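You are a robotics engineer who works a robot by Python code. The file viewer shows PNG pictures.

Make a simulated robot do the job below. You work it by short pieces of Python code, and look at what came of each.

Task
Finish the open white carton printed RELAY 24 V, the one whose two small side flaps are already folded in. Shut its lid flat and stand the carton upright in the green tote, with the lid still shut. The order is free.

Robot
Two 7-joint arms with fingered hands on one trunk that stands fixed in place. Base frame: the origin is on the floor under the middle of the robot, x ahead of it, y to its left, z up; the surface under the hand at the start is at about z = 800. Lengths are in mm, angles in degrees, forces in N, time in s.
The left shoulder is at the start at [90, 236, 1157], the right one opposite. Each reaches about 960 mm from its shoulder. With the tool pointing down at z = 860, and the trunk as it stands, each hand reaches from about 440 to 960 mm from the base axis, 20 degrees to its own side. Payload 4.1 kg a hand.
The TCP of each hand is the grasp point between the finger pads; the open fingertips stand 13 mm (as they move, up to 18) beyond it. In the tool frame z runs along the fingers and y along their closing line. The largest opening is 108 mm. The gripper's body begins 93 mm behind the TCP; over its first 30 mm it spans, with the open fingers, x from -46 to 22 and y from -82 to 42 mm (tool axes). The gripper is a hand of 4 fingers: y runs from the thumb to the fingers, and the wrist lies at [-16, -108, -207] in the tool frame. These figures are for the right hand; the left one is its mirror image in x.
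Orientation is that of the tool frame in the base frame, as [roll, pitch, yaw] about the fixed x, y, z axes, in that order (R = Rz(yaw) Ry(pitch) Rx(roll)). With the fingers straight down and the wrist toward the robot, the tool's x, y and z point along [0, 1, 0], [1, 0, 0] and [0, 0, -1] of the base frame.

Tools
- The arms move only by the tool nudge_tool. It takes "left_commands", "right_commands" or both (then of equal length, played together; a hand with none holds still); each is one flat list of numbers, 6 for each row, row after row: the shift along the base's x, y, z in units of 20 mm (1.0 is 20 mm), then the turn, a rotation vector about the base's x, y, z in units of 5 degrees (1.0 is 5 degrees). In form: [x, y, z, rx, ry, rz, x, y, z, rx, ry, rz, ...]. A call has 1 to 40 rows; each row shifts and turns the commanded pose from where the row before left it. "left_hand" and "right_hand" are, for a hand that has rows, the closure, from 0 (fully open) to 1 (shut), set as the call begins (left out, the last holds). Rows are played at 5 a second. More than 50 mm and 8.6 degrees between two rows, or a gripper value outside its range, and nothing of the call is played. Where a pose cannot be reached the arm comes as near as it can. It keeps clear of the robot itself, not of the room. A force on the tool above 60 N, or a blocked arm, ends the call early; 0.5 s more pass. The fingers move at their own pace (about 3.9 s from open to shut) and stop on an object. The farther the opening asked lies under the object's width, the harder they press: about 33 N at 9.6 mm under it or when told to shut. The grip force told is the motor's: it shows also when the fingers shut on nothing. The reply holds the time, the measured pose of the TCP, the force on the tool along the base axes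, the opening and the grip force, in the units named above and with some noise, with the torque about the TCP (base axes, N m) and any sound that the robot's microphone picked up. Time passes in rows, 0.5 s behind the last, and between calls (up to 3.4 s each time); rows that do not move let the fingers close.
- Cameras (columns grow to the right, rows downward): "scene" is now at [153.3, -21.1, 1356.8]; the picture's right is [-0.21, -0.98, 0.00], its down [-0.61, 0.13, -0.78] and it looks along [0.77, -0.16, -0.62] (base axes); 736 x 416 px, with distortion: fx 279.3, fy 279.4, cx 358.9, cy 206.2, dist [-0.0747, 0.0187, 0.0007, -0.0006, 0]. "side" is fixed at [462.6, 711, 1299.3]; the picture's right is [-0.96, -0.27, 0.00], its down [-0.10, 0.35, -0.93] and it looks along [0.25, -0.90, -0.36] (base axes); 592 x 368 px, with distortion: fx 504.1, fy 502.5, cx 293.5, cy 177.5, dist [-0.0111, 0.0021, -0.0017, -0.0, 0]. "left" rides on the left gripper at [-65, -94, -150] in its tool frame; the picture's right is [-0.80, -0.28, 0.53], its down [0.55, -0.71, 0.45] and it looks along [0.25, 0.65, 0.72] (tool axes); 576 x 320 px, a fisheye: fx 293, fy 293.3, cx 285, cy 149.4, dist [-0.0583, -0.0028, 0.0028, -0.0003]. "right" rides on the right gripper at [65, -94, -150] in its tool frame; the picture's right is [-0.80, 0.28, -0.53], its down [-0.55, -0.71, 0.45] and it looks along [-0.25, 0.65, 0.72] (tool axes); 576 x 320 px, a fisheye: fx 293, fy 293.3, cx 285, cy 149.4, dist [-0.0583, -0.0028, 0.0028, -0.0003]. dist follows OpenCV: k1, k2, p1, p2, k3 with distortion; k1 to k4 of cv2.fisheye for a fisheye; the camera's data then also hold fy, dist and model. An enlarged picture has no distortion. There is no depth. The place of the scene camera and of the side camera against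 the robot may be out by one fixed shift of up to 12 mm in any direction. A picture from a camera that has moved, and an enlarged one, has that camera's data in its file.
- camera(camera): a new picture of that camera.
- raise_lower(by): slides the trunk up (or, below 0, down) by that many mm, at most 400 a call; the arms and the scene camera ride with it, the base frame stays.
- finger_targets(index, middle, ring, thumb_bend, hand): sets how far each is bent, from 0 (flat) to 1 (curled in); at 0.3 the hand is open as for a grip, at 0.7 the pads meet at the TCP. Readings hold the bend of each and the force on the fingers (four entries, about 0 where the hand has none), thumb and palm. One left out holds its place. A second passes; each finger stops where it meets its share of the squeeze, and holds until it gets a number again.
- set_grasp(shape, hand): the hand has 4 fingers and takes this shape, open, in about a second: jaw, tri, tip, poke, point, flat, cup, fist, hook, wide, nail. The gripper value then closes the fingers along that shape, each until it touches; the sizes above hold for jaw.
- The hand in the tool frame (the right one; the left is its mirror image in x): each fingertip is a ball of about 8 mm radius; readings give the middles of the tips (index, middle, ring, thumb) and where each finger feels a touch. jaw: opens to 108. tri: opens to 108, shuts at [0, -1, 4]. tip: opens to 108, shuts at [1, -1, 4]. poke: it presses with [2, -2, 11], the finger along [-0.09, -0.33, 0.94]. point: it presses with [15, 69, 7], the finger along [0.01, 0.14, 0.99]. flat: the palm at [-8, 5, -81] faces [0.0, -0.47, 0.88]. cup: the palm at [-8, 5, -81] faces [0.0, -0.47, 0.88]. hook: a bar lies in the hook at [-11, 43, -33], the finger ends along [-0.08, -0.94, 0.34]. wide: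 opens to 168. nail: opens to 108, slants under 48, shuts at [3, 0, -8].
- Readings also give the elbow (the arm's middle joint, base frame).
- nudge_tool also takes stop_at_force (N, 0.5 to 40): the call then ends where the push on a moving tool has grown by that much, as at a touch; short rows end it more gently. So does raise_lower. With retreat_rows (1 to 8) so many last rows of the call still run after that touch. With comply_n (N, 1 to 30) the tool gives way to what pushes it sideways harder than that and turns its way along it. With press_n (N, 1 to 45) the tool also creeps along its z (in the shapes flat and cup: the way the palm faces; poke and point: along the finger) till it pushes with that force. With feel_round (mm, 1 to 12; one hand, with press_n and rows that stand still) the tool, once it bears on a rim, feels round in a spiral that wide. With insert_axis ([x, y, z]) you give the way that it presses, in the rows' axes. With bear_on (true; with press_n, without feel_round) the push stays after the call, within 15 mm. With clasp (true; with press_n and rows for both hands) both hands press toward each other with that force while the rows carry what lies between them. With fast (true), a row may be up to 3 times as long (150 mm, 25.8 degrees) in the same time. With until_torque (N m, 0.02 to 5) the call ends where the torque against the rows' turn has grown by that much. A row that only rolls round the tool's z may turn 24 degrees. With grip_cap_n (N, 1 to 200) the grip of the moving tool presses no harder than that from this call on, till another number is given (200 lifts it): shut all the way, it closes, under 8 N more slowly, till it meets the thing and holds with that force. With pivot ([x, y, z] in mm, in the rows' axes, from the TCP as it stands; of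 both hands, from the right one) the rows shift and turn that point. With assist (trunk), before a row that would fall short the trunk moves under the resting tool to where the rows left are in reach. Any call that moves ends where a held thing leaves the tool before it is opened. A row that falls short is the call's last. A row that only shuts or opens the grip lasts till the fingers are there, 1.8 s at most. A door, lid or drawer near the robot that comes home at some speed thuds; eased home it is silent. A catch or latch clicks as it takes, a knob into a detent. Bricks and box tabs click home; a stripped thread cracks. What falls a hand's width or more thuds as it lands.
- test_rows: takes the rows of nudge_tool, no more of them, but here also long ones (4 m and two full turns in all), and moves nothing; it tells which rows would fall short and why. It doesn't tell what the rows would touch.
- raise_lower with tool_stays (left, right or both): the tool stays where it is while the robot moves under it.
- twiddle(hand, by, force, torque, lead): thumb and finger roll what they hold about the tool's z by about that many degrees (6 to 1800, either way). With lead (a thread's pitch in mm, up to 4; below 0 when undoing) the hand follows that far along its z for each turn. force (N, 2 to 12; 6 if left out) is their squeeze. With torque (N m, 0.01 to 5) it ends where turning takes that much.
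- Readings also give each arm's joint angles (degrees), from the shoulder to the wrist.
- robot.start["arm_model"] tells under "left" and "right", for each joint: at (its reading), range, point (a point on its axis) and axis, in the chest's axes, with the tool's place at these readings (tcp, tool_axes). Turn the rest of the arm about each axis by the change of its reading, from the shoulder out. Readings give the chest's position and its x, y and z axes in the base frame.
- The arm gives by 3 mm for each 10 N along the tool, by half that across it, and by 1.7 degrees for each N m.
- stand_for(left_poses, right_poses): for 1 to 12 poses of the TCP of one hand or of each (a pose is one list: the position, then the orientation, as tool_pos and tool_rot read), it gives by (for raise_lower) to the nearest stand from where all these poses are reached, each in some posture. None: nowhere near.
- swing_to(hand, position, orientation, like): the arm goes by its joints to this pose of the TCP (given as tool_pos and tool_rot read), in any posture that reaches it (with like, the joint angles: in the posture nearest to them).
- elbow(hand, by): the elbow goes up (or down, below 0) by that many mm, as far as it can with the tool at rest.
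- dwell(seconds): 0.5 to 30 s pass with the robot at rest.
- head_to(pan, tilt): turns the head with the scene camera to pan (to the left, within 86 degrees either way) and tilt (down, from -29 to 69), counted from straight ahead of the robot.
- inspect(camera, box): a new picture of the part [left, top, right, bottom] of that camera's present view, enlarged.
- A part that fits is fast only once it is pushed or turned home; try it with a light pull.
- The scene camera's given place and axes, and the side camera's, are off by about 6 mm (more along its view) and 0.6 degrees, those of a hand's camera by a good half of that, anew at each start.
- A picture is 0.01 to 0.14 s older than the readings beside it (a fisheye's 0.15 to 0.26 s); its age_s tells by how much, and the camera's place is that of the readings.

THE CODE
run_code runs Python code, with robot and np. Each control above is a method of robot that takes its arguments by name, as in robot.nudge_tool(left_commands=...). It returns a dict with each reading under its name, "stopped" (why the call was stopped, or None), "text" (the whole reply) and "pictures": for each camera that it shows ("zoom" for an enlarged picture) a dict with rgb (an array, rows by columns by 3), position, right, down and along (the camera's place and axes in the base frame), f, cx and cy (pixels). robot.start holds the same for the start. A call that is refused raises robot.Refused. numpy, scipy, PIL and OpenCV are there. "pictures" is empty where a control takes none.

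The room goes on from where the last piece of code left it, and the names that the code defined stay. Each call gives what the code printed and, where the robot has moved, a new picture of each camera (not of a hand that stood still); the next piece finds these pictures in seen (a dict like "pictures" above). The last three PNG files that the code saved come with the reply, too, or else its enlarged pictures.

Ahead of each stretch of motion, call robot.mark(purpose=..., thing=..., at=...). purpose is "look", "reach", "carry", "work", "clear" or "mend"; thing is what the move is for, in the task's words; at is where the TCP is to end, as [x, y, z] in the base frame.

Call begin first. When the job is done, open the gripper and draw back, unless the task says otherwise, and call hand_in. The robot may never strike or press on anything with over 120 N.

Request:
begin()

```text
The code runs in /workdir/runs/start0.
time_s: 0.0
left_tool_pos: [633.8, 287.0, 1101.9]
left_tool_rot: [-179.9, -0.1, 90.0]
left_ft_force: [0.3, 0.0, -0.7]
left_ft_torque: [-0.02, 0.02, 0.02]
left_finger_gap: 107.7
left_finger_force: 0.0
left_shape: jaw
left_bend: [0.3, 0.3, 0.3, 0.3]
left_finger forces: [0.1, 0.1, 0.1, 0.0, 0.1, 0.0]
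left_fingertips: [[-8.5, 60.7, 4.1], [10.1, 60.8, 4.1], [27.9, 62.4, -0.1], [6.9, -61.1, 2.4]]
left_joint angles: [64.3, 70.1, -37.3, 121.5, 67.7, -91.8, 59.8]
left_elbow: [322.9, 540.3, 1163.0]
right_tool_pos: [523.1, -262.5, 1119.0]
right_tool_rot: [-179.9, 0.0, 90.0]
right_ft_force: [-0.3, 0.4, 0.3]
right_ft_torque: [0.0, 0.01, 0.02]
right_finger_gap: 107.9
right_finger_force: 0.1
right_shape: jaw
right_bend: [0.3, 0.3, 0.3, 0.3]
right_finger forces: [0.0, 0.0, 0.0, 0.0, 0.0, 0.1]
right_fingertips: [[8.7, 61.3, 3.5], [-9.8, 61.9, 4.1], [-28.4, 61.5, -0.4], [-6.9, -61.5, 2.7]]
right_joint angles: [63.8, 74.0, -23.3, 118.2, -103.5, 99.9, -128.6]
right_elbow: [300.3, -555.4, 1182.1]
trunk travel left (down, up): [-652.0, 288.0]
chest position: [4.6, 0.0, 1144.3]
chest axes: [[1.0, -0.0002, -0.0038], [0.0002, 1.0, 0.0001], [0.0038, -0.0001, 1.0]]
head pan, tilt: [-12.1, 38.2]
at 0 s; pictures: scene, right, left, side
```

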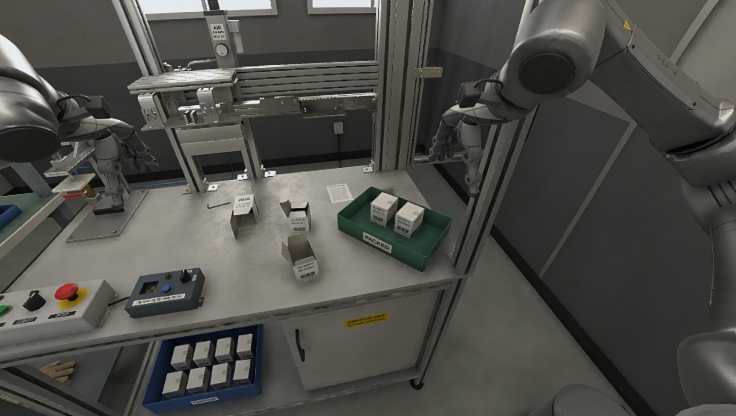

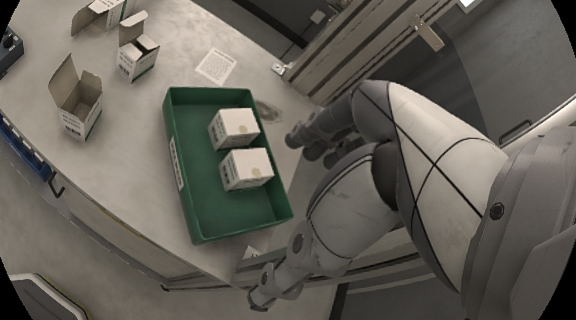

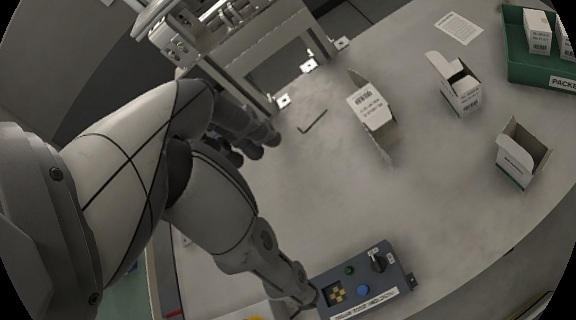

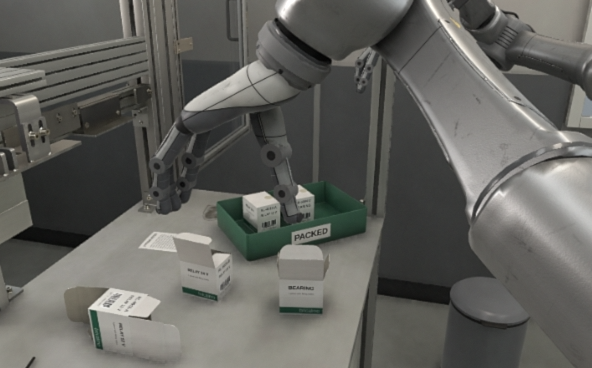

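```python
from PIL import Image
def zoom(cam, box, name):
    r = robot.inspect(camera=cam, box=box)
    p = r['pictures']['zoom']
    Image.fromarray(p['rgb']).save(name)
    print({k:v for k,v in p.items() if k!='rgb'}, p['rgb'].shape)
    return p
z1=zoom('scene',[265,185,335,245],'z1.png')
z2=zoom('side',[160,220,250,310],'z2.png')
z3=zoom('scene',[320,170,460,280],'z3.png')
print(robot.start.keys())
```

```text
{'position': array([ 153.3,  -21.1, 1356.8]), 'right': array([-2.092e-01, -9.779e-01,  7.000e-04]), 'down': array([-0.6075,  0.1294, -0.7837]), 'along': array([ 0.7663, -0.1644, -0.6212]), 'f': 1919.7, 'cx': 775.6, 'cy': 146.8, 'age_s': 0.099} (416, 736, 3)
{'position': array([ 462.6,  711. , 1299.3]), 'right': array([-0.9634, -0.2682,  0.    ]), 'down': array([-0.0972,  0.3493, -0.932 ]), 'along': array([ 0.25  , -0.8978, -0.3626]), 'f': 2074.2, 'cx': 660.7, 'cy': -175.7, 'age_s': 0.091} (373, 592, 3)
{'position': array([ 153.3,  -21.1, 1356.8]), 'right': array([-2.092e-01, -9.779e-01,  7.000e-04]), 'down': array([-0.6075,  0.1294, -0.7837]), 'along': array([ 0.7663, -0.1644, -0.6212]), 'f': 1042.2, 'cx': 249.5, 'cy': 136.7, 'age_s': 0.099} (416, 736, 3)
dict_keys(['stopped', 'text', 'time_s', 'left_tool_pos', 'left_tool_rot', 'left_ft_force', 'left_ft_torque', 'left_finger_gap', 'left_finger_force', 'left_shape', 'left_bend', 'left_finger forces', 'left_fingertips', 'left_joint angles', 'left_elbow', 'right_tool_pos', 'right_tool_rot', 'right_ft_force', 'right_ft_torque', 'right_finger_gap', 'right_finger_force', 'right_shape', 'right_bend', 'right_finger forces', 'right_fingertips', 'right_joint angles', 'right_elbow', 'trunk travel left (down, up)', 'chest position', 'chest axes', 'head pan, tilt', 'pictures', 'arm_model'])
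at 0 s; pictures: z1.png, z2.png, z3.png
```

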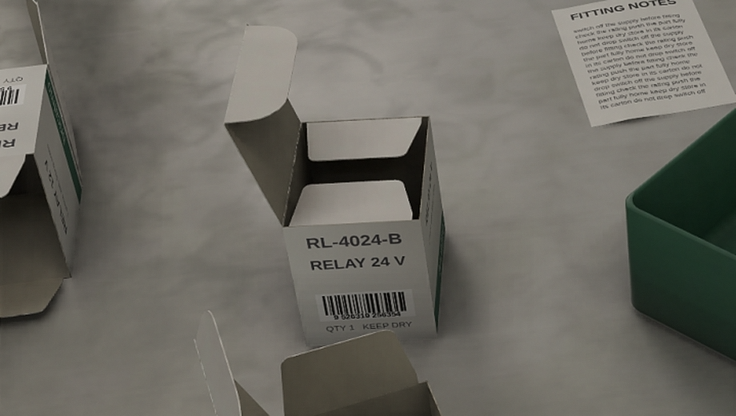

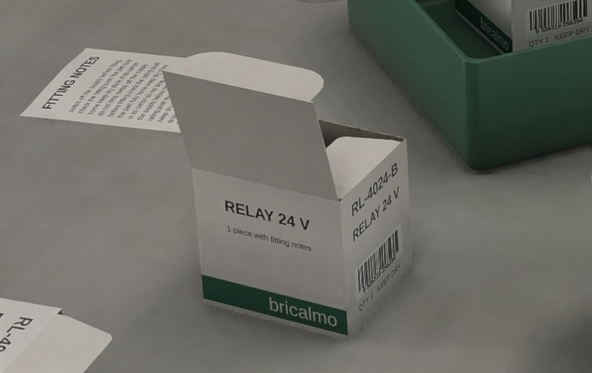

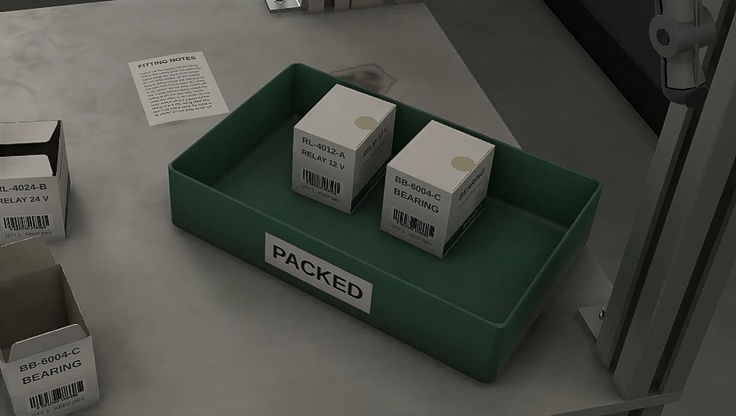

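```python
z4=zoom('right',[100,0,180,90],'z4.png')
z5=zoom('left',[410,40,500,125],'z5.png')
z6=zoom('scene',[215,180,335,290],'z6.png')
print(robot.start['arm_model'])
print({k:{a:b for a,b in v.items() if a!='rgb'} for k,v in robot.start['pictures'].items()})
```

```text
{'position': array([ 430.5, -197.7, 1269.9]), 'right': array([ 0.2839, -0.7976,  0.5323]), 'down': array([-0.7066, -0.5492, -0.4461]), 'along': array([ 0.6482, -0.2494, -0.7195]), 'f': 1159.5, 'cx': 1021.5, 'cy': 825.8, 'age_s': 0.235} (576, 576, 3)
{'position': array([ 540.3,  218.9, 1253.2]), 'right': array([-0.2834, -0.7977, -0.5323]), 'down': array([-0.7055,  0.5494, -0.4477]), 'along': array([ 0.6496,  0.2486, -0.7185]), 'f': 1000.9, 'cx': -462.2, 'cy': 596.7, 'age_s': 0.195} (576, 576, 3)
{'position': array([ 153.3,  -21.1, 1356.8]), 'right': array([-2.092e-01, -9.779e-01,  7.000e-04]), 'down': array([-0.6075,  0.1294, -0.7837]), 'along': array([ 0.7663, -0.1644, -0.6212]), 'f': 1033.0, 'cx': 684.9, 'cy': 98.8, 'age_s': 0.099} (416, 736, 3)
{'left': {'at': [64.31, 70.13, -37.31, 121.54, 67.75, -91.79, 59.84], 'range': [[-66.0, 170.0], [-23.0, 147.0], [-147.0, 147.0], [2.0, 144.0], [-164.0, 164.0], [-115.0, 115.0], [-172.0, 172.0]], 'point': [[65.6, 165.7, 0.5], [85.2, 235.7, 12.4], [147.5, 332.1, 11.1], [317.7, 541.4, 19.9], [385.3, 464.5, 60.7], [515.4, 303.2, 168.9], [548.8, 303.2, 125.1]], 'axis': [[0.0011, -0.9554, -0.2955], [0.4301, -0.2663, 0.8626], [-0.5431, -0.8396, 0.0116], [0.3129, -0.2152, -0.9251], [-0.3801, 0.8643, -0.3296], [-0.6872, -0.5023, -0.5248], [-0.607, 0.0, 0.7947]], 'slides': [False, False, False, False, False, False, False], 'tcp': [625.0, 287.0, -37.4], 'tool_axes': [[0.0001, 1.0, 0.0001], [1.0, -0.0001, 0.0065], [0.0065, 0.0001, -1.0]]}, 'right': {'at': [63.84, 73.96,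 -23.29, 118.16, -103.53, 99.85, -128.59], 'range': [[-66.0, 170.0], [-23.0, 147.0], [-147.0, 147.0], [2.0, 144.0], [-164.0, 164.0], [-115.0, 115.0], [-172.0, 172.0]], 'point': [[65.6, -165.6, 0.6], [85.1, -235.6, 12.3], [141.6, -335.6, 14.4], [295.4, -556.0, 37.8], [360.2, -492.8, 100.8], [406.0, -279.3, 184.1], [439.4, -279.3, 140.4]], 'axis': [[-0.0011, -0.9553, 0.2956], [-0.4376, -0.2653, -0.8592], [0.4918, -0.8705, 0.0183], [-0.5185, -0.2759, 0.8094], [0.3846, 0.7702, 0.5089], [-0.6212, 0.6237, -0.4745], [0.6069, -0.0001, -0.7948]], 'slides': [False, False, False, False, False, False, False], 'tcp': [515.5, -263.1, -22.2], 'tool_axes': [[0.0, 1.0, -0.0001], [1.0, 0.0, 0.0064], [0.0064, -0.0001, -1.0]]}}
{'scene': {'position': array([ 153.3,  -21.1, 1356.8]), 'right': array([-2.092e-01, -9.779e-01,  7.000e-04]), 'down': array([-0.6075,  0.1294, -0.7837]), 'along': array([ 0.7663, -0.1644, -0.6212]), 'f': 279.3, 'cx': 358.9, 'cy': 206.2, 'fy': 279.4, 'dist': array([-0.0747,  0.0187,  0.0007, -0.0006,  0.    ]), 'model': 'radial', 'age_s': 0.099}, 'right': {'position': array([ 430.5, -197.7, 1269.9]), 'right': array([ 0.2839, -0.7976,  0.5323]), 'down': array([-0.7066, -0.5492, -0.4461]), 'along': array([ 0.6482, -0.2494, -0.7195]), 'f': 293.0, 'cx': 285.0, 'cy': 149.4, 'fy': 293.3, 'dist': array([-0.0583, -0.0028,  0.0028, -0.0003]), 'model': 'fisheye', 'age_s': 0.235}, 'left': {'position': array([ 540.3,  218.9, 1253.2]), 'right': array([-0.2834, -0.7977, -0.5323]), 'down': array([-0.7055,  0.5494, -0.4477]), 'along': array([ 0.6496,  0.2486, -0.7185]), 'f': 293.0, 'cx': 285.0, 'cy': 149.4, 'fy': 293.3, 'dist': array([-0.0583, -0.0028,  0.0028, -0.0003]), 'model': 'fisheye', 'age_s': 0.195}, 'side': {'position': array([ 462.6,  711. , 1299.3]), 'right': array([-0.9634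, -0.2682,  0.    ]), 'down': array([-0.0972,  0.3493, -0.932 ]), 'along': array([ 0.25  , -0.8978, -0.3626]), 'f': 504.1, 'cx': 293.5, 'cy': 177.5, 'fy': 502.5, 'dist': array([-0.0111,  0.0021, -0.0017, -0.    ,  0.    ]), 'model': 'radial', 'age_s': 0.091}}
at 0 s; pictures: z4.png, z5.png, z6.png
```

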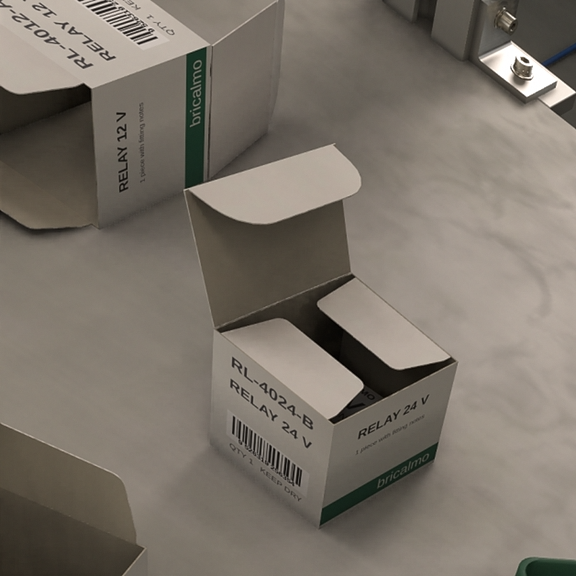

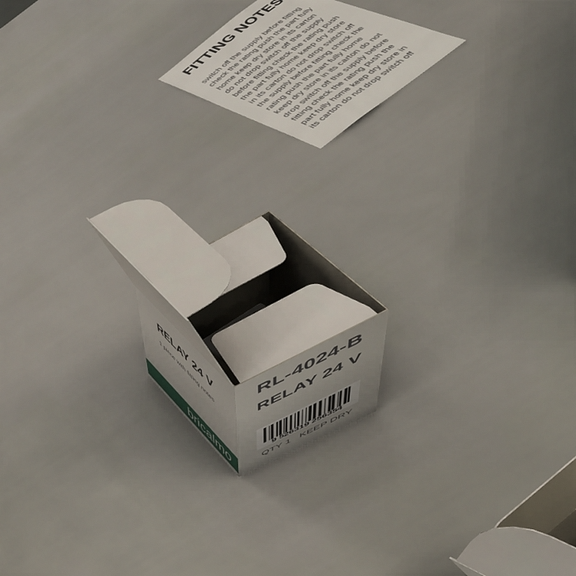

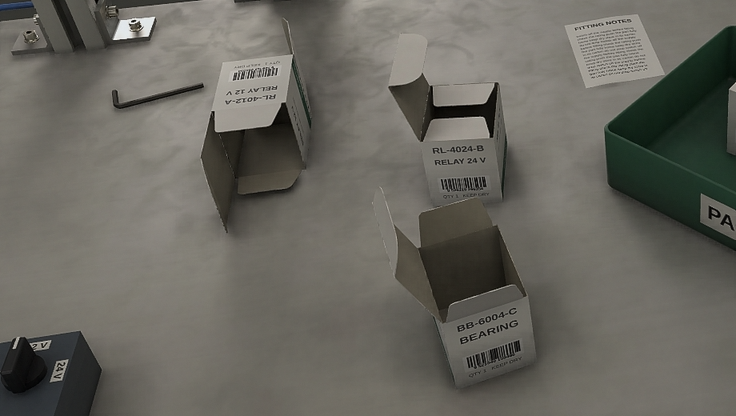

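```python
from scipy.optimize import least_squares
from scipy.spatial.transform import Rotation as Rot
import cv2
np.set_printoptions(precision=2, suppress=True, linewidth=150)
def ray(p,uv):
    u,v=uv
    if 'dist' in p and p.get('model'):
        K=np.array([[p['f'],0,p['cx']],[0,p['fy'],p['cy']],[0,0,1.]])
        pt=np.array([[[u,v]]],float)
        q=(cv2.fisheye.undistortPoints(pt,K,np.array(p['dist'])) if p['model']=='fisheye' else cv2.undistortPoints(pt,K,np.array(p['dist'])))[0,0]
    else: q=[(u-p['cx'])/p['f'],(v-p['cy'])/p['f']]
    d=p['right']*q[0]+p['down']*q[1]+p['along']
    return np.array(p['position']),d/np.linalg.norm(d)
def proj(p,X):
    X=np.atleast_2d(X)-p['position']
    c=np.stack([X@p['right'],X@p['down'],X@p['along']],1)
    if 'dist' in p and p.get('model'):
        K=np.array([[p['f'],0,p['cx']],[0,p['fy'],p['cy']],[0,0,1.]])
        if p['model']=='fisheye': return cv2.fisheye.projectPoints(c[:,None,:],np.zeros(3),np.zeros(3),K,np.array(p['dist']))[0][:,0]
        return cv2.projectPoints(c,np.zeros(3),np.zeros(3),K,np.array(p['dist']))[0][:,0]
    return np.stack([c[:,0]/c[:,2]*p['f']+p['cx'],c[:,1]/c[:,2]*p['f']+p['cy']],1)
def tri(obs):
    A=np.zeros((3,3));b=np.zeros(3);rs=[ray(p,uv) for p,uv in obs]
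    for o,d in rs:
        M=np.eye(3)-np.outer(d,d);A+=M;b+=M@o
    X=np.linalg.solve(A,b)
    return X,[round(float(np.linalg.norm(np.cross(X-o,d))),1) for o,d in rs]
def onz(p,uv,z):
    o,d=ray(p,uv);return o+d*(z-o[2])/d[2]
O={'z1':dict(NLT=(283,227),NRT=(419,220),FRT=(429,117),FLT=(302,122),LN=(225,123),LF=(246,26),NRB=(436,334),NLB=(305,348)),
'z2':dict(NLT=(339,201),FLT=(192,168),NRT=(407,139),NLB=(347,336),FLB=(204,301),NRB=(411,268),LN=(313,102),LF=(163,71)),
'z4':dict(NLT=(216,329),NRT=(331,422),FRT=(457,361),FLT=(353,275),LN=(185,189),LF=(335,145),NRB=(320,526),FRB=(434,460),NLB=(210,439)),
'z5':dict(NLT=(235,385),NRT=(387,309),FRT=(269,212),NLB=(239,474),NRB=(377,408),FLB=(148,373),LN=(187,317),LF=(88,219))}
Z=dict(z1=z1,z2=z2,z4=z4,z5=z5)
P={}
for n in ['NLT','NRT','FRT','FLT','LN','LF','NRB','NLB','FLB']:
    X,r=tri([(Z[k],O[k][n]) for k in O if n in O[k]]);P[n]=X;print(n,X,r)
for a,b in [('NLT','NRT'),('FLT','FRT'),('NLT','FLT'),('NRT','FRT'),('NLT','LN'),('FLT','LF'),('LN','LF'),('NLT','NLB')]:
    print(a,b,P[b]-P[a],np.linalg.norm(P[b]-P[a]))
```

```text
NLT [778.81  50.45 852.67] [8.3, 3.8, 2.4, 3.4]
NRT [771.51  -3.54 852.97] [8.4, 3.3, 2.9, 3.8]
FRT [842.95 -12.41 849.67] [7.4, 3.8, 4.8]
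FLT [848.04  42.06 851.44] [7.2, 4.5, 3.0]
LN [780.8   64.89 906.18] [7.8, 2.6, 2.7, 3.9]
LF [849.56  56.79 905.22] [8.6, 3.0, 2.7, 3.7]
NRB [772.37  -4.41 787.39] [8.1, 4.2, 2.2, 3.2]
NLB [778.3   51.09 787.47] [10.2, 5.0, 3.0, 3.4]
FLB [850.79  42.23 790.94] [0.5, 0.5]
NLT NRT [ -7.3  -53.99   0.3 ] 54.479314623160995
FLT FRT [ -5.09 -54.48  -1.77] 54.74436946705417
NLT FLT [69.23 -8.38 -1.23] 69.74650872627572
NRT FRT [71.44 -8.87 -3.3 ] 72.06651305035756
NLT LN [ 1.99 14.44 53.51] 55.45981255661144
FLT LF [ 1.52 14.72 53.78] 55.780984977974256
LN LF [68.76 -8.1  -0.96] 69.23984900401986
NLT NLB [ -0.51   0.64 -65.2 ] 65.20373306738747
at 0 s; pictures: none, as the robot has not moved
```

```python
z7=zoom('right',[150,70,310,255],'z7.png')
z8=zoom('side',[200,170,380,275],'z8.png')
z9=zoom('left',[425,0,576,200],'z9.png')
```

```text
{'position': array([ 430.5, -197.7, 1269.9]), 'right': array([ 0.28, -0.8 ,  0.53]), 'down': array([-0.71, -0.55, -0.45]), 'along': array([ 0.65, -0.25, -0.72]), 'f': 794.0, 'cx': 464.9, 'cy': 243.2, 'age_s': 0.235} (576, 576, 3)
{'position': array([ 462.6,  711. , 1299.3]), 'right': array([-0.96, -0.27,  0.  ]), 'down': array([-0.1 ,  0.35, -0.93]), 'along': array([ 0.25, -0.9 , -0.36]), 'f': 1655.8, 'cx': 307.5, 'cy': 37.9, 'age_s': 0.091} (373, 592, 3)
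{'position': array([ 540.3,  218.9, 1253.2]), 'right': array([-0.28, -0.8 , -0.53]), 'down': array([-0.71,  0.55, -0.45]), 'along': array([ 0.65,  0.25, -0.72]), 'f': 233.6, 'cx': 74.9, 'cy': 500.7, 'age_s': 0.195} (576, 576, 3)
at 0 s; pictures: z7.png, z8.png, z9.png
```

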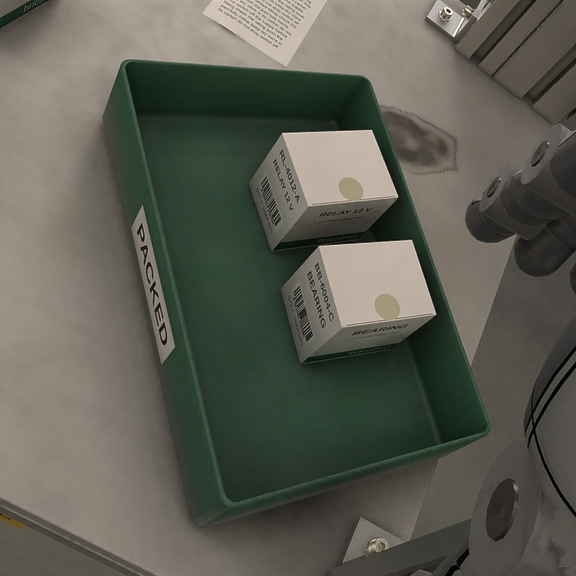

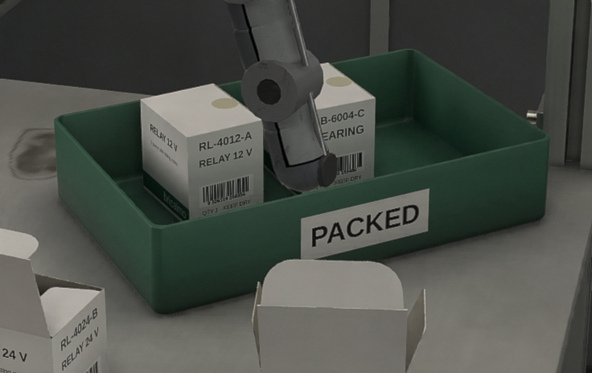

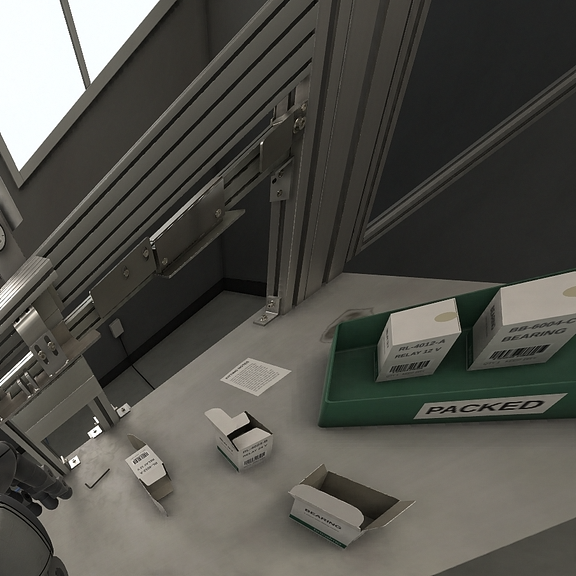

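```python
z10=zoom('right',[30,30,130,150],'z10.png')
z11=zoom('side',[130,20,350,240],'z11.png')
z12=zoom('side',[250,230,360,330],'z12.png')
```

```text
{'position': array([ 430.5, -197.7, 1269.9]), 'right': array([ 0.28, -0.8 ,  0.53]), 'down': array([-0.71, -0.55, -0.45]), 'along': array([ 0.65, -0.25, -0.72]), 'f': 647.2, 'cx': 962.1, 'cy': 512.0, 'age_s': 0.235} (576, 576, 3)
{'position': array([ 462.6,  711. , 1299.3]), 'right': array([-0.96, -0.27,  0.  ]), 'down': array([-0.1 ,  0.35, -0.93]), 'along': array([ 0.25, -0.9 , -0.36]), 'f': 851.7, 'cx': 386.6, 'cy': 266.9, 'age_s': 0.091} (373, 592, 3)
{'position': array([ 462.6,  711. , 1299.3]), 'right': array([-0.96, -0.27,  0.  ]), 'down': array([-0.1 ,  0.35, -0.93]), 'along': array([ 0.25, -0.9 , -0.36]), 'f': 1868.7, 'cx': 253.2, 'cy': -195.6, 'age_s': 0.091} (373, 592, 3)
at 0 s; pictures: z10.png, z11.png, z12.png
```

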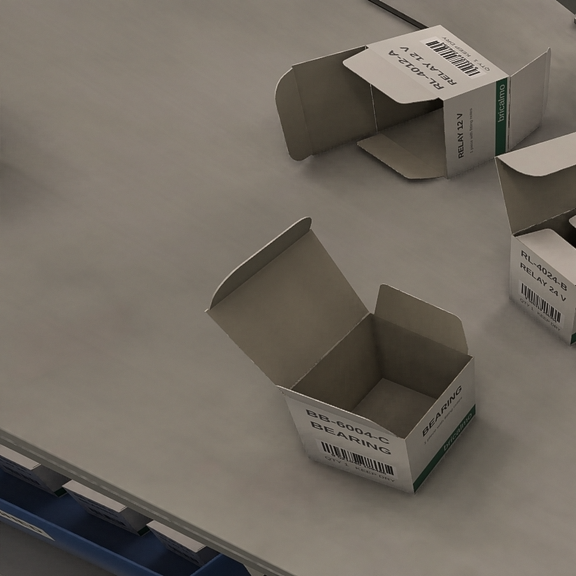

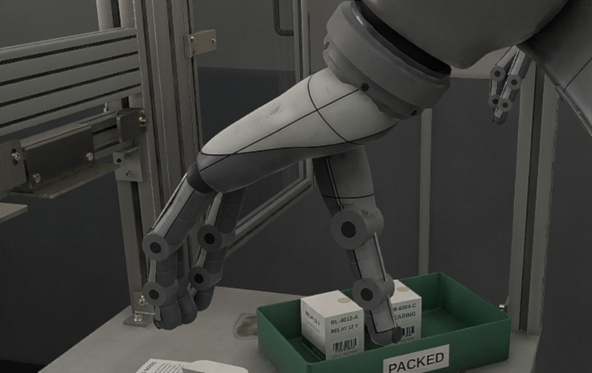

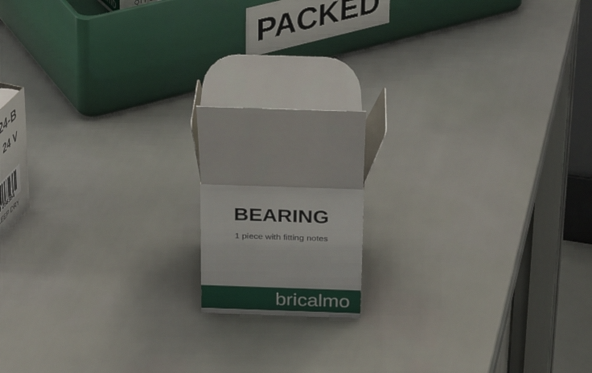

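```python
Z.update(z3=z3,z6=z6,z7=z7,z8=z8,z9=z9,z10=z10,z11=z11,z12=z12)
CAM=dict(z1='scene',z3='scene',z6='scene',z2='side',z8='side',z11='side',z12='side',z4='right',z7='right',z10='right',z5='left',z9='left')
O['z3']=dict(aNLT=(294,126),aNRT=(355,148),aFRT=(395,104),aFLT=(337,84),aNRB=(350,212),aNLB=(292,190),bNLT=(385,167),bNRT=(452,194),bFRT=(494,145),bFLT=(431,121),bNRB=(442,258),bNLB=(381,229),pTL=(265,233),pTR=(372,284),pBR=(369,314),pBL=(265,261),qFL=(128,62),qFR=(201,51),qNR=(230,113),qNL=(150,126))
O['z7']=dict(aNLT=(282,132),aNRT=(308,205),aFRT=(398,196),aFLT=(371,130),aNRB=(272,250),aNLB=(249,182),bNLT=(319,245),bNRT=(342,326),bFRT=(436,315),bFLT=(412,240),bNRB=(300,364),bNLB=(281,289),pTL=(142,205),pTR=(175,346),pBR=(162,364),pBL=(131,228),qNR=(286,66),qNL=(203,12))
O['z8']=dict(aNLT=(187,137),aNRT=(262,120),aFLT=(140,99),aFRT=(213,84),bNRT=(375,96),bFRT=(328,63),pTL=(301,219),pTR=(429,189),pBR=(428,231))
O['z9']=dict(aNRT=(461,333),aFRT=(454,298),aFLT=(390,313),pTL=(424,404),pTR=(567,393),pBR=(541,413),pBL=(411,419))
O['z5'].update(qFL=(159,78),qNL=(321,148),qNR=(467,40))
O['z2'].update(qFL=(20,115),qFR=(86,48))
O['z6']=dict(cNLT=(441,324),cNRT=(528,297),cNRB=(536,360),cNLB=(457,388),cFLT=(420,248),cFRT=(495,226))
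O['z10']=dict(cNLT=(278,386),cNRT=(405,439),cNRB=(413,492),cNLB=(307,459),cFLT=(371,313),cFRT=(473,357),cLN=(206,312),cLF=(311,228))
O['z12']=dict(cNLT=(363,188),cFLT=(200,183),cNLB=(360,317),cLN=(366,112),cLF=(196,107))
names=sorted({n for k in O for n in O[k] if sum(n in O[j] for j in O)>1})
cams=['scene','side','right','left']
def corr(p,c):
    q=dict(p);R=Rot.from_rotvec(np.radians(c[3:])).as_matrix()
    B=np.stack([p['right'],p['down'],p['along']],1)
    q['position']=p['position']+B@c[:3]
    B2=B@R
    q['right'],q['down'],q['along']=B2.T
    return q
X0=np.array([tri([(Z[k],O[k][n]) for k in O if n in O[k]])[0] for n in names])
def res(x):
    C=dict(zip(cams,x[:24].reshape(4,6)));X=dict(zip(names,x[24:].reshape(-1,3)));r=[]
    for k in O:
        p=corr(Z[k],C[CAM[k]]);ns=[n for n in O[k] if n in X]
        r+=list(((proj(p,np.array([X[n] for n in ns]))-np.array([O[k][n] for n in ns]))/1.0).ravel())
    for c in cams:
        s=(7,.45) if c in('scene','side') else (2.2,.25)
        r+=list(C[c][:3]/s[0])+list(C[c][3:]/s[1])
    t=np.array([X[n][2] for n in ['NRB','NLB','FLB','qFL','qFR','qNL','qNR','cNRB','cNLB']]);r+=list((t-t.mean())/0.7)
    return np.array(r)
s=least_squares(res,np.r_[np.zeros(24),X0.ravel()],loss='soft_l1',f_scale=2)
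C=dict(zip(cams,s.x[:24].reshape(4,6)));P=dict(zip(names,s.x[24:].reshape(-1,3)))
print(C,np.sqrt(np.mean(s.fun**2)))
for n in names: print(n,P[n])
cov=np.linalg.inv(s.jac.T@s.jac);print(np.sqrt(np.diag(cov))[24:30])
for a,b in [('NLT','NRT'),('FLT','FRT'),('NLT','FLT'),('NRT','FRT'),('NLT','LN'),('FLT','LF'),('LN','LF'),('NLT','NLB')]:
    print(a,b,P[b]-P[a],np.linalg.norm(P[b]-P[a]))
```

```text
{'scene': array([-3.23, -5.13, -1.65,  0.54,  0.16, -0.14]), 'side': array([ 0.28, -2.  , -5.92,  0.12,  0.33,  0.05]), 'right': array([ 0.33, -0.94,  1.28,  0.1 , -0.02, -0.09]), 'left': array([ 1.3 ,  1.1 , -0.83,  0.14,  0.13,  0.06])} 0.6493845637712188
FLB [846.11  41.48 794.79]
FLT [845.95  40.85 859.27]
FRT [838.74 -12.9  859.44]
LF [846.39  55.83 911.84]
LN [778.1   63.99 912.69]
NLB [776.    50.14 795.1 ]
NLT [776.18  49.57 859.67]
NRB [769.63  -4.92 795.21]
NRT [768.54  -3.86 860.47]
aFLT [ 837.18 -240.83  864.01]
aFRT [ 798.72 -279.29  864.34]
aNLB [ 787.54 -191.89  798.15]
aNLT [ 787.06 -191.5   864.32]
aNRB [ 747.58 -230.37  801.25]
aNRT [ 748.72 -230.31  864.33]
bFLT [ 776.84 -302.72  859.91]
bFRT [ 732.21 -337.68  863.92]
bNLB [ 726.6  -249.7   798.25]
bNLT [ 732.22 -249.76  857.24]
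bNRB [ 685.23 -285.23  798.87]
bNRT [ 685.59 -284.88  864.94]
cFLT [665.    51.38 859.35]
cFRT [678.05   0.5  856.21]
cLF [660.21  72.39 909.65]
cLN [591.86  57.46 909.42]
cNLB [595.89  37.78 794.09]
cNLT [595.85  39.95 861.66]
cNRB [608.29 -15.23 794.7 ]
cNRT [608.44 -15.42 858.12]
pBL [ 701.29 -149.59  807.  ]
pBR [ 633.68 -210.59  808.37]
pTL [ 699.92 -149.32  838.19]
pTR [ 633.4  -210.32  838.67]
qFL [1009.33  -82.27  794.35]
qFR [1014.36 -155.63  794.43]
qNL [903.6  -89.16 794.4 ]
qNR [ 908.5  -163.31  794.52]
[3.5  2.19 3.76 3.38 2.11 3.36]
NLT NRT [ -7.64 -53.43   0.8 ] 53.98340278610257
FLT FRT [ -7.21 -53.75   0.18] 54.23457133488676
NLT FLT [69.77 -8.72 -0.4 ] 70.31249231995902
NRT FRT [70.2  -9.04 -1.02] 70.78279716373284
NLT LN [ 1.92 14.42 53.02] 54.977196804677554
FLT LF [ 0.44 14.98 52.57] 54.66713554337853
LN LF [68.29 -8.16 -0.84] 68.77884879514271
NLT NLB [ -0.18   0.57 -64.57] 64.57264095338579
at 0 s; pictures: none, as the robot has not moved
```

```python
ZC={k:corr(Z[k],C[CAM[k]]) for k in Z}
yaw=np.radians(-7.3)
U=np.array([np.cos(yaw),np.sin(yaw),0]);W=np.array([np.sin(yaw),-np.cos(yaw),0]);EZ=np.array([0,0,1.])
H=(P['NLT']+P['FLT'])/2
print(H)
def loc(X): return np.array([(X-H)@U,(X-H)@W,(X-H)[2]])
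def glob(u,w,z): return H+U*u+W*w+EZ*z
def linefit(obs):
    A=[];b=[]
    for p,uv in obs:
        o,d=ray(p,uv);o=loc(o)[1:];d=np.array([d@W,d[2]]);d/=np.linalg.norm(d);n=np.array([-d[1],d[0]]);A.append(n);b.append(n@o)
    x=np.linalg.lstsq(np.array(A),np.array(b),rcond=None)[0];return x,np.array(A)@x-b
print('tuck tip',linefit([(ZC['z4'],(275,222)),(ZC['z4'],(340,200)),(ZC['z1'],(296,48)),(ZC['z1'],(290,90)),(ZC['z5'],(168,208)),(ZC['z5'],(220,255)),(ZC['z2'],(218,52)),(ZC['z2'],(300,68))]))
print('lid',loc(P['LN']),loc(P['LF']))
for n in ['NRT','FRT']:print(loc(P[n]))
za=zoom('right',[112,8,166,62],'za.png');zb=zoom('left',[420,45,485,100],'zb.png');zc=zoom('scene',[275,195,320,225],'zc.png')
```

```text
[811.06  45.21 859.47]
tuck tip (array([ 7.6 , 52.58]), array([-0.08, -0.09,  0.4 , -0.45,  0.34,  0.03,  0.09, -0.4 ]))
lid [-35.08 -14.44  53.22] [ 33.69 -15.02  52.37]
[-35.95  54.08   1.  ]
[34.83 54.12 -0.02]
{'position': array([ 430.5, -197.7, 1269.9]), 'right': array([ 0.28, -0.8 ,  0.53]), 'down': array([-0.71, -0.55, -0.45]), 'along': array([ 0.65, -0.25, -0.72]), 'f': 1736.9, 'cx': 1362.0, 'cy': 1132.4, 'age_s': 0.235} (576, 576, 3)
{'position': array([ 540.3,  218.9, 1253.2]), 'right': array([-0.28, -0.8 , -0.53]), 'down': array([-0.71,  0.55, -0.45]), 'along': array([ 0.65,  0.25, -0.72]), 'f': 1430.0, 'cx': -730.2, 'cy': 761.7, 'age_s': 0.195} (576, 576, 3)
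{'position': array([ 153.3,  -21.1, 1356.8]), 'right': array([-0.21, -0.98,  0.  ]), 'down': array([-0.61,  0.13, -0.78]), 'along': array([ 0.77, -0.16, -0.62]), 'f': 3856.4, 'cx': 1219.7, 'cy': 155.4, 'age_s': 0.099} (416, 736, 3)
at 0 s; pictures: za.png, zb.png, zc.png
```

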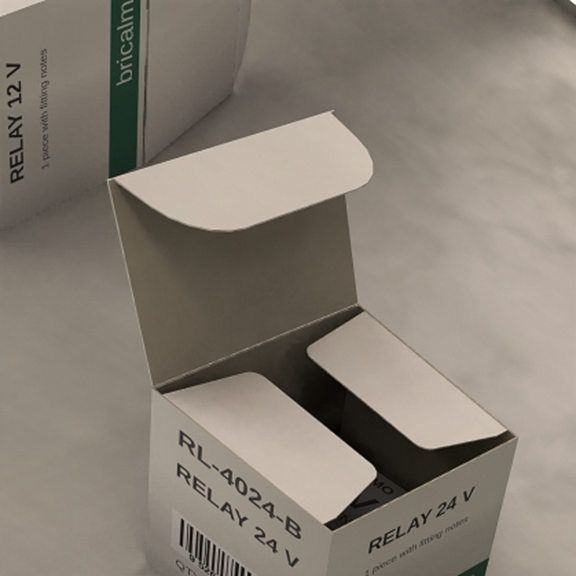

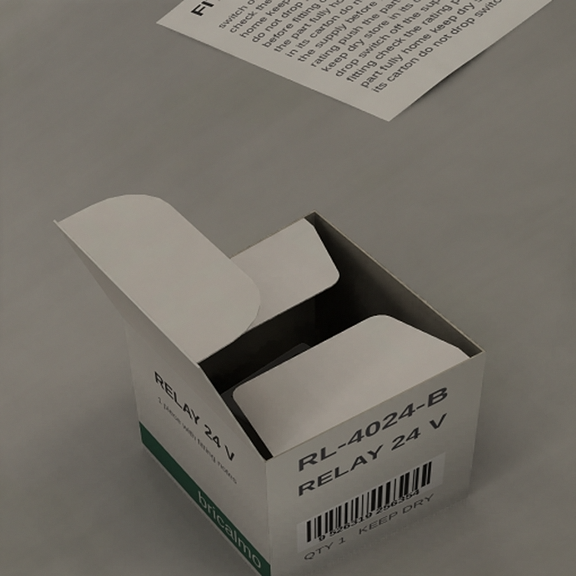

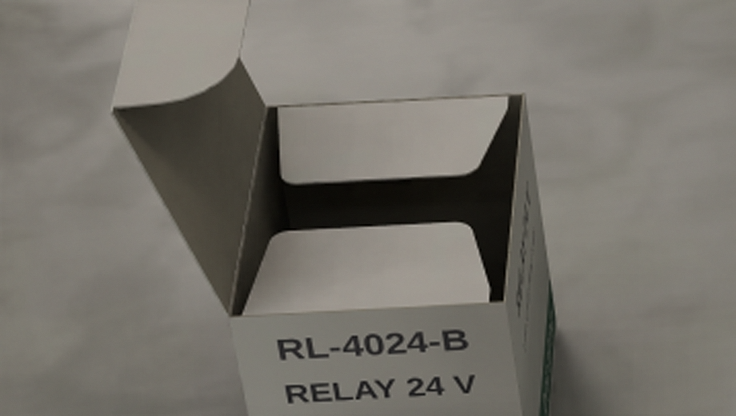

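```python
T={}
T['NL']=tri([(ZC['z3'],(168,165)),(ZC['z7'],(124,61)),(ZC['z8'],(158,228)),(ZC['z9'],(324,399))])
T['NR']=tri([(ZC['z3'],(503,327)),(ZC['z7'],(229,505)),(ZC['z8'],(549,138))])
T['FR']=tri([(ZC['z3'],(601,183)),(ZC['z7'],(488,432)),(ZC['z8'],(412,49))])
T['FL']=tri([(ZC['z3'],(298,63)),(ZC['z7'],(366,77)),(ZC['z8'],(55,118)),(ZC['z9'],(337,323))])
for k in T: print(k,T[k])
TL=T['NR'][0]-T['NL'][0]+T['FR'][0]-T['FL'][0];TL[2]=0;TL/=np.linalg.norm(TL);TS=np.cross(EZ,TL)
print(TL,TS,np.degrees(np.arctan2(TS[1],TS[0])))
T0=T['NL'][0]*[1,1,0]
def tl(X): return np.array([(X-T0)@TL,(X-T0)@TS,X[2]])
for k in T: print(k,tl(T[k][0]))
for n in names:
    if n[0] in 'abp': print(n,tl(P[n]))
for n in ['bNLT','bFLT','bNRT','bFRT']: print(n,tl(onz(ZC['z3'],O['z3'][n],864.3)),tl(onz(ZC['z7'],O['z7'][n],864.3)))
print('post',onz(ZC['z3'],(617,403),795),onz(ZC['z3'],(594,350),795),onz(ZC['z3'],(680,396),795))
zd=zoom('scene',[360,0,600,300],'zd.png');ze=zoom('right',[200,190,330,320],'ze.png');zf=zoom('side',[300,0,460,260],'zf.png')
```

```text
NL (array([772.38, -89.23, 854.11]), [0.3, 1.4, 2.7, 4.2])
NR (array([ 567.17, -276.39,  852.45]), [0.3, 0.1, 0.2])
FR (array([ 684.89, -404.89,  853.49]), [0.1, 0.8, 0.8])
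FL (array([ 891.25, -219.74,  853.03]), [2.3, 1.8, 0.6, 2.2])
[-0.74 -0.67  0.  ] [ 0.67 -0.74  0.  ] -47.866503491266464
NL [  0.     0.   854.11]
NR [277.74   1.13 852.45]
FR [276.65 175.39 853.49]
FL [ -0.6  176.53 853.03]
aFLT [ 53.65 155.9  864.01]
aFRT [107.97 158.62 864.34]
aNLB [ 57.63  86.31 798.15]
aNLT [ 57.72  85.69 864.32]
aNRB [113.08  88.03 801.25]
aNRT [112.19  88.75 864.33]
bFLT [139.92 161.31 859.91]
bFRT [196.46 157.3  863.92]
bNLB [141.6   88.29 798.25]
bNLT [137.47  92.11 857.24]
bNRB [196.12  86.89 798.87]
bNRT [195.61  86.87 864.94]
pBL [ 93.22  -2.93 807.  ]
pBR [184.27  -3.05 808.37]
pTL [ 94.04  -4.05 838.19]
pTR [184.31  -3.43 838.67]
bNLT [141.28  84.27 864.3 ] [140.66  87.98 864.3 ]
bFLT [142.09 155.82 864.3 ] [142.02 157.97 864.3 ]
bNRT [196.18  86.08 864.3 ] [195.2  87.3 864.3]
bFRT [195.95 157.02 864.3 ] [197.1  156.87 864.3 ]
post [ 534.59 -353.27  795.  ] [ 579.96 -359.48  795.  ] [ 531.13 -397.61  795.  ]
{'position': array([ 153.3,  -21.1, 1356.8]), 'right': array([-0.21, -0.98,  0.  ]), 'down': array([-0.61,  0.13, -0.78]), 'along': array([ 0.77, -0.16, -0.62]), 'f': 361.3, 'cx': 203.9, 'cy': 287.7, 'age_s': 0.099} (416, 736, 3)
{'position': array([ 430.5, -197.7, 1269.9]), 'right': array([ 0.28, -0.8 ,  0.53]), 'down': array([-0.71, -0.55, -0.45]), 'along': array([ 0.65, -0.25, -0.72]), 'f': 1018.5, 'cx': 375.3, 'cy': -142.7, 'age_s': 0.235} (576, 576, 3)
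{'position': array([ 462.6,  711. , 1299.3]), 'right': array([-0.96, -0.27,  0.  ]), 'down': array([-0.1 ,  0.35, -0.93]), 'along': array([ 0.25, -0.9 , -0.36]), 'f': 720.5, 'cx': 172.0, 'cy': 254.4, 'age_s': 0.091} (373, 592, 3)
at 0 s; pictures: zd.png, ze.png, zf.png
```

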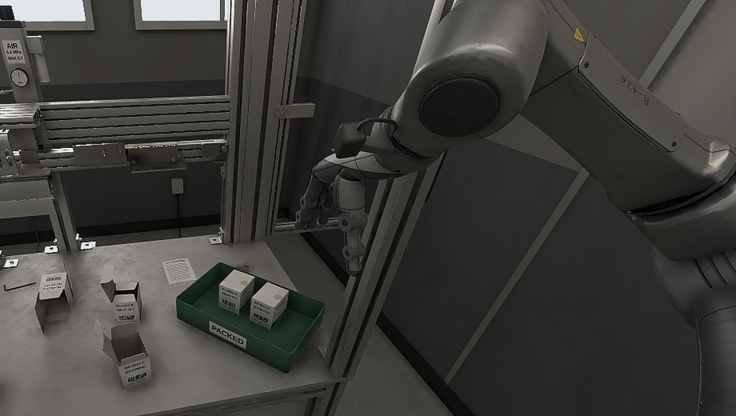

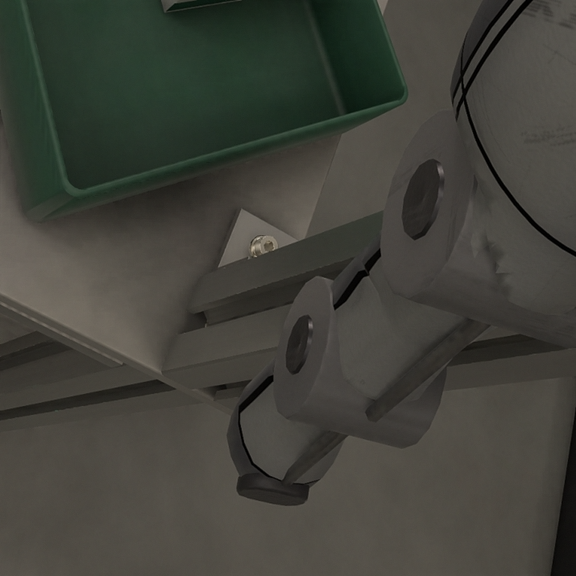

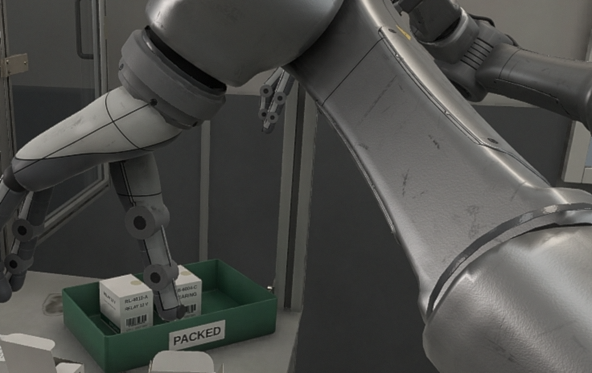

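```python
print('lying', tri([(ZC['z6'],(292,55)),(ZC['z10'],(509,76))]), tri([(ZC['z6'],(284,103)),(ZC['z10'],(444,99))]), tri([(ZC['z6'],(285,19)),(ZC['z10'],(549,48))]))
R0=np.array([[0,1,0],[1,0,0],[0,0,-1.]]).T
def ori(h,t=0,p=0):
    return (Rot.from_euler('z',h,degrees=True)*Rot.from_euler('x',-t,degrees=True)*Rot.from_euler('y',-p,degrees=True)).as_matrix()@R0
last=robot.start
def pose(r=None,hand='left'):
    r=r or last
    return np.array(r[hand+'_tool_pos'],float),Rot.from_euler('xyz',r[hand+'_tool_rot'],degrees=True).as_matrix()
def rows(start,poses):
    out=[];p,R=start
    for q,S in poses:
        out+=list((q-p)/20)+list(Rot.from_matrix(S@R.T).as_rotvec(degrees=True)/5);p,R=q,S
    return [float(v) for v in out]
def curve(start,vias,end,n):
    from scipy.interpolate import PchipInterpolator
    pts=np.array([start[0]]+list(vias)+[end[0]],float)
    d=np.r_[0,np.cumsum(np.linalg.norm(np.diff(pts,axis=0),axis=1))];f=PchipInterpolator(d/d[-1],pts)
    rv=Rot.from_matrix(end[1]@start[1].T).as_rotvec();o=[]
    for i in range(1,n+1):
        s=i/n;s=s*s*(3-2*s);o.append((f(s),Rot.from_rotvec(rv*s).as_matrix()@start[1]))
    return o
TH=np.array([6,-52,3.5])
def sweep_pose(th,r0=50.5,off=8.3):
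    t=30*np.clip((th-10)/95,0,1)
    r=r0-8*np.radians(max(0,(105-th)-(30-t)))
    a=np.radians(th);c=glob(0,r*np.cos(a)-off*np.sin(a),r*np.sin(a)+off*np.cos(a))
    R=ori(np.degrees(yaw),t);return c-R@TH,R
pre=sweep_pose(105,off=26);pre=(pre[0]+EZ*12,pre[1])
print(pre[0],sweep_pose(105)[0],sweep_pose(0)[0])
grip=(glob(0,33,-20),ori(np.degrees(yaw)))
place=(T0+TL*241+TS*80+EZ*844,ori(-47.9))
path=[pre]+[sweep_pose(a) for a in (105,80,50,25,0)]+[grip,(grip[0]+EZ*110,grip[1]),(place[0]+EZ*100,place[1]),place]
print(robot.test_rows(left_commands=rows(pose(),path))['text'])
```

```text
lying (array([906.35, 151.42, 863.7 ]), [0.0, 0.0]) (array([844.4 , 153.18, 861.51]), [0.5, 0.5]) (array([967.16, 162.76, 862.28]), [0.7, 0.7])
[867.06  73.06 919.55] [864.88  56.1  912.13] [856.79  -7.05 871.27]
left hand would fall short: row 9, 10 (row 9: the arm would meet the other arm; short by 25.0 mm and 3.0 degrees; another posture of the arm reaches the last pose; with assist the robot looks for a place from which the rows are in reach)
left fingertips at the last pose, as now bent (base frame): [[680.0, -362.0, 842.0], [694.0, -349.0, 842.0], [708.0, -338.0, 846.0], [610.0, -260.0, 844.0]]
at 0 s; pictures: scene, side
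```

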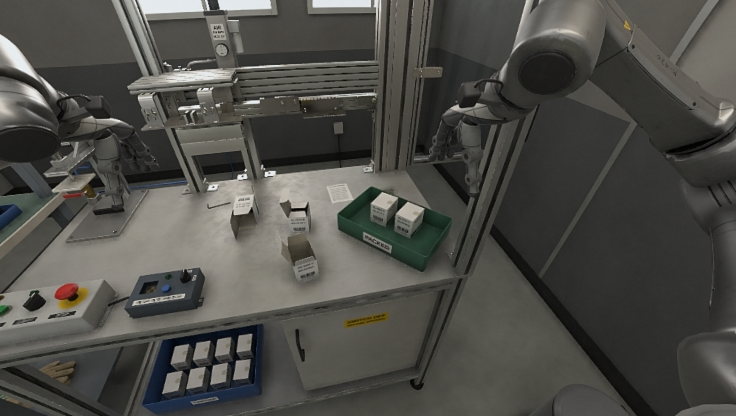

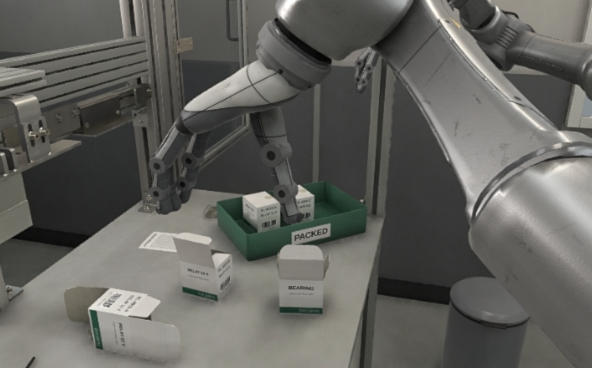

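```python
base=[pre,sweep_pose(0),grip,(grip[0]+EZ*100,grip[1])]
for l,s_,h in [(75,48,42),(100,48,42),(140,48,42),(100,38,-138),(180,38,-138)]:
    pl=(T0+TL*l+TS*s_+EZ*844,ori(h))
    print(l,s_,h,pl[0],robot.test_rows(left_commands=rows(pose(),base+[(pl[0]+EZ*85,pl[1]),pl]))['text'])
for d in [(-150,0,100),(-200,-60,60),(-100,0,180),(-220,-100,0)]:
    L=rows(pose(),base+[(place[0]+EZ*90,place[1]),place])
    Rr=[0]*18+[d[0]/20,d[1]/20,d[2]/20,0,0,0]+[0]*12
    print(d,robot.test_rows(left_commands=L,right_commands=Rr)['text'])
```

```text
75 48 42 [ 748.96 -175.14  844.  ] left hand would fall short: row 5, 6 (row 5: the arm would meet the other arm; short by 28.0 mm and 7.0 degrees; no clear posture reaches the last pose from here; it does with the tool turned by [-22.0, -20.0, 0.0] degrees about the base axes; with assist the robot looks for a place from which the rows are in reach)
left fingertips at the last pose, as now bent (base frame): [[799.0, -141.0, 842.0], [786.0, -127.0, 842.0], [775.0, -113.0, 846.0], [697.0, -211.0, 843.0]]
100 48 42 [ 730.42 -191.91  844.  ] left hand would fall short: row 5, 6 (row 5: the arm would meet the other arm; short by 46.0 mm and 10.0 degrees; no clear posture reaches the last pose from here; it does with the tool turned by [-22.0, -20.0, 0.0] degrees about the base axes; with assist the robot looks for a place from which the rows are in reach)
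left fingertips at the last pose, as now bent (base frame): [[780.0, -158.0, 842.0], [768.0, -144.0, 842.0], [756.0, -130.0, 846.0], [679.0, -228.0, 843.0]]
140 48 42 [ 700.76 -218.74  844.  ] left hand would fall short: row 5, 6 (row 5: the arm would meet the other arm; short by 73.0 mm and 14.0 degrees; no clear posture reaches the last pose from here; it does with the tool turned by [-22.0, -20.0, 0.0] degrees about the base axes; with assist the robot looks for a place from which the rows are in reach)
left fingertips at the last pose, as now bent (base frame): [[751.0, -185.0, 842.0], [738.0, -171.0, 842.0], [727.0, -156.0, 846.0], [649.0, -254.0, 843.0]]
100 38 -138 [ 723.71 -184.49  844.  ] left hand would fall short: row 5, 6 (row 5: the arm is stretched; short by 68.0 mm and 42.0 degrees; no clear posture reaches the last pose from here; with assist the robot looks for a place from which the rows are in reach)
left fingertips at the last pose, as now bent (base frame): [[671.0, -219.0, 842.0], [683.0, -233.0, 842.0], [695.0, -247.0, 846.0], [772.0, -149.0, 843.0]]
180 38 -138 [ 664.39 -238.16  844.  ] left hand would fall short: row 5, 6 (row 5: the arm is stretched; short by 60.0 mm and 28.0 degrees; no clear posture reaches the last pose from here; with assist the robot looks for a place from which the rows are in reach)
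left fingertips at the last pose, as now bent (base frame): [[611.0, -272.0, 842.0], [624.0, -286.0, 842.0], [635.0, -300.0, 846.0], [713.0, -203.0, 843.0]]
(-150, 0, 100) every row is in reach
left fingertips at the last pose, as now bent (base frame): [[680.0, -362.0, 842.0], [694.0, -349.0, 842.0], [708.0, -338.0, 846.0], [610.0, -260.0, 843.0]]
right fingertips at the last pose, as now bent (base frame): [[434.0, -254.0, 1215.0], [435.0, -273.0, 1215.0], [435.0, -291.0, 1219.0], [312.0, -270.0, 1217.0]]
(-200, -60, 60) every row is in reach
left fingertips at the last pose, as now bent (base frame): [[680.0, -362.0, 842.0], [694.0, -349.0, 842.0], [708.0, -338.0, 846.0], [610.0, -260.0, 843.0]]
right fingertips at the last pose, as now bent (base frame): [[384.0, -314.0, 1175.0], [385.0, -333.0, 1175.0], [385.0, -351.0, 1179.0], [262.0, -330.0, 1177.0]]
(-100, 0, 180) every row is in reach
left fingertips at the last pose, as now bent (base frame): [[680.0, -362.0, 842.0], [694.0, -349.0, 842.0], [708.0, -338.0, 846.0], [610.0, -260.0, 843.0]]
right fingertips at the last pose, as now bent (base frame): [[484.0, -254.0, 1295.0], [485.0, -273.0, 1295.0], [485.0, -291.0, 1299.0], [362.0, -270.0, 1297.0]]
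(-220, -100, 0) every row is in reach
left fingertips at the last pose, as now bent (base frame): [[680.0, -362.0, 842.0], [694.0, -349.0, 842.0], [708.0, -338.0, 846.0], [610.0, -260.0, 843.0]]
right fingertips at the last pose, as now bent (base frame): [[364.0, -354.0, 1115.0], [365.0, -373.0, 1115.0], [365.0, -391.0, 1119.0], [242.0, -370.0, 1117.0]]
at 0 s; pictures: scene, side
```

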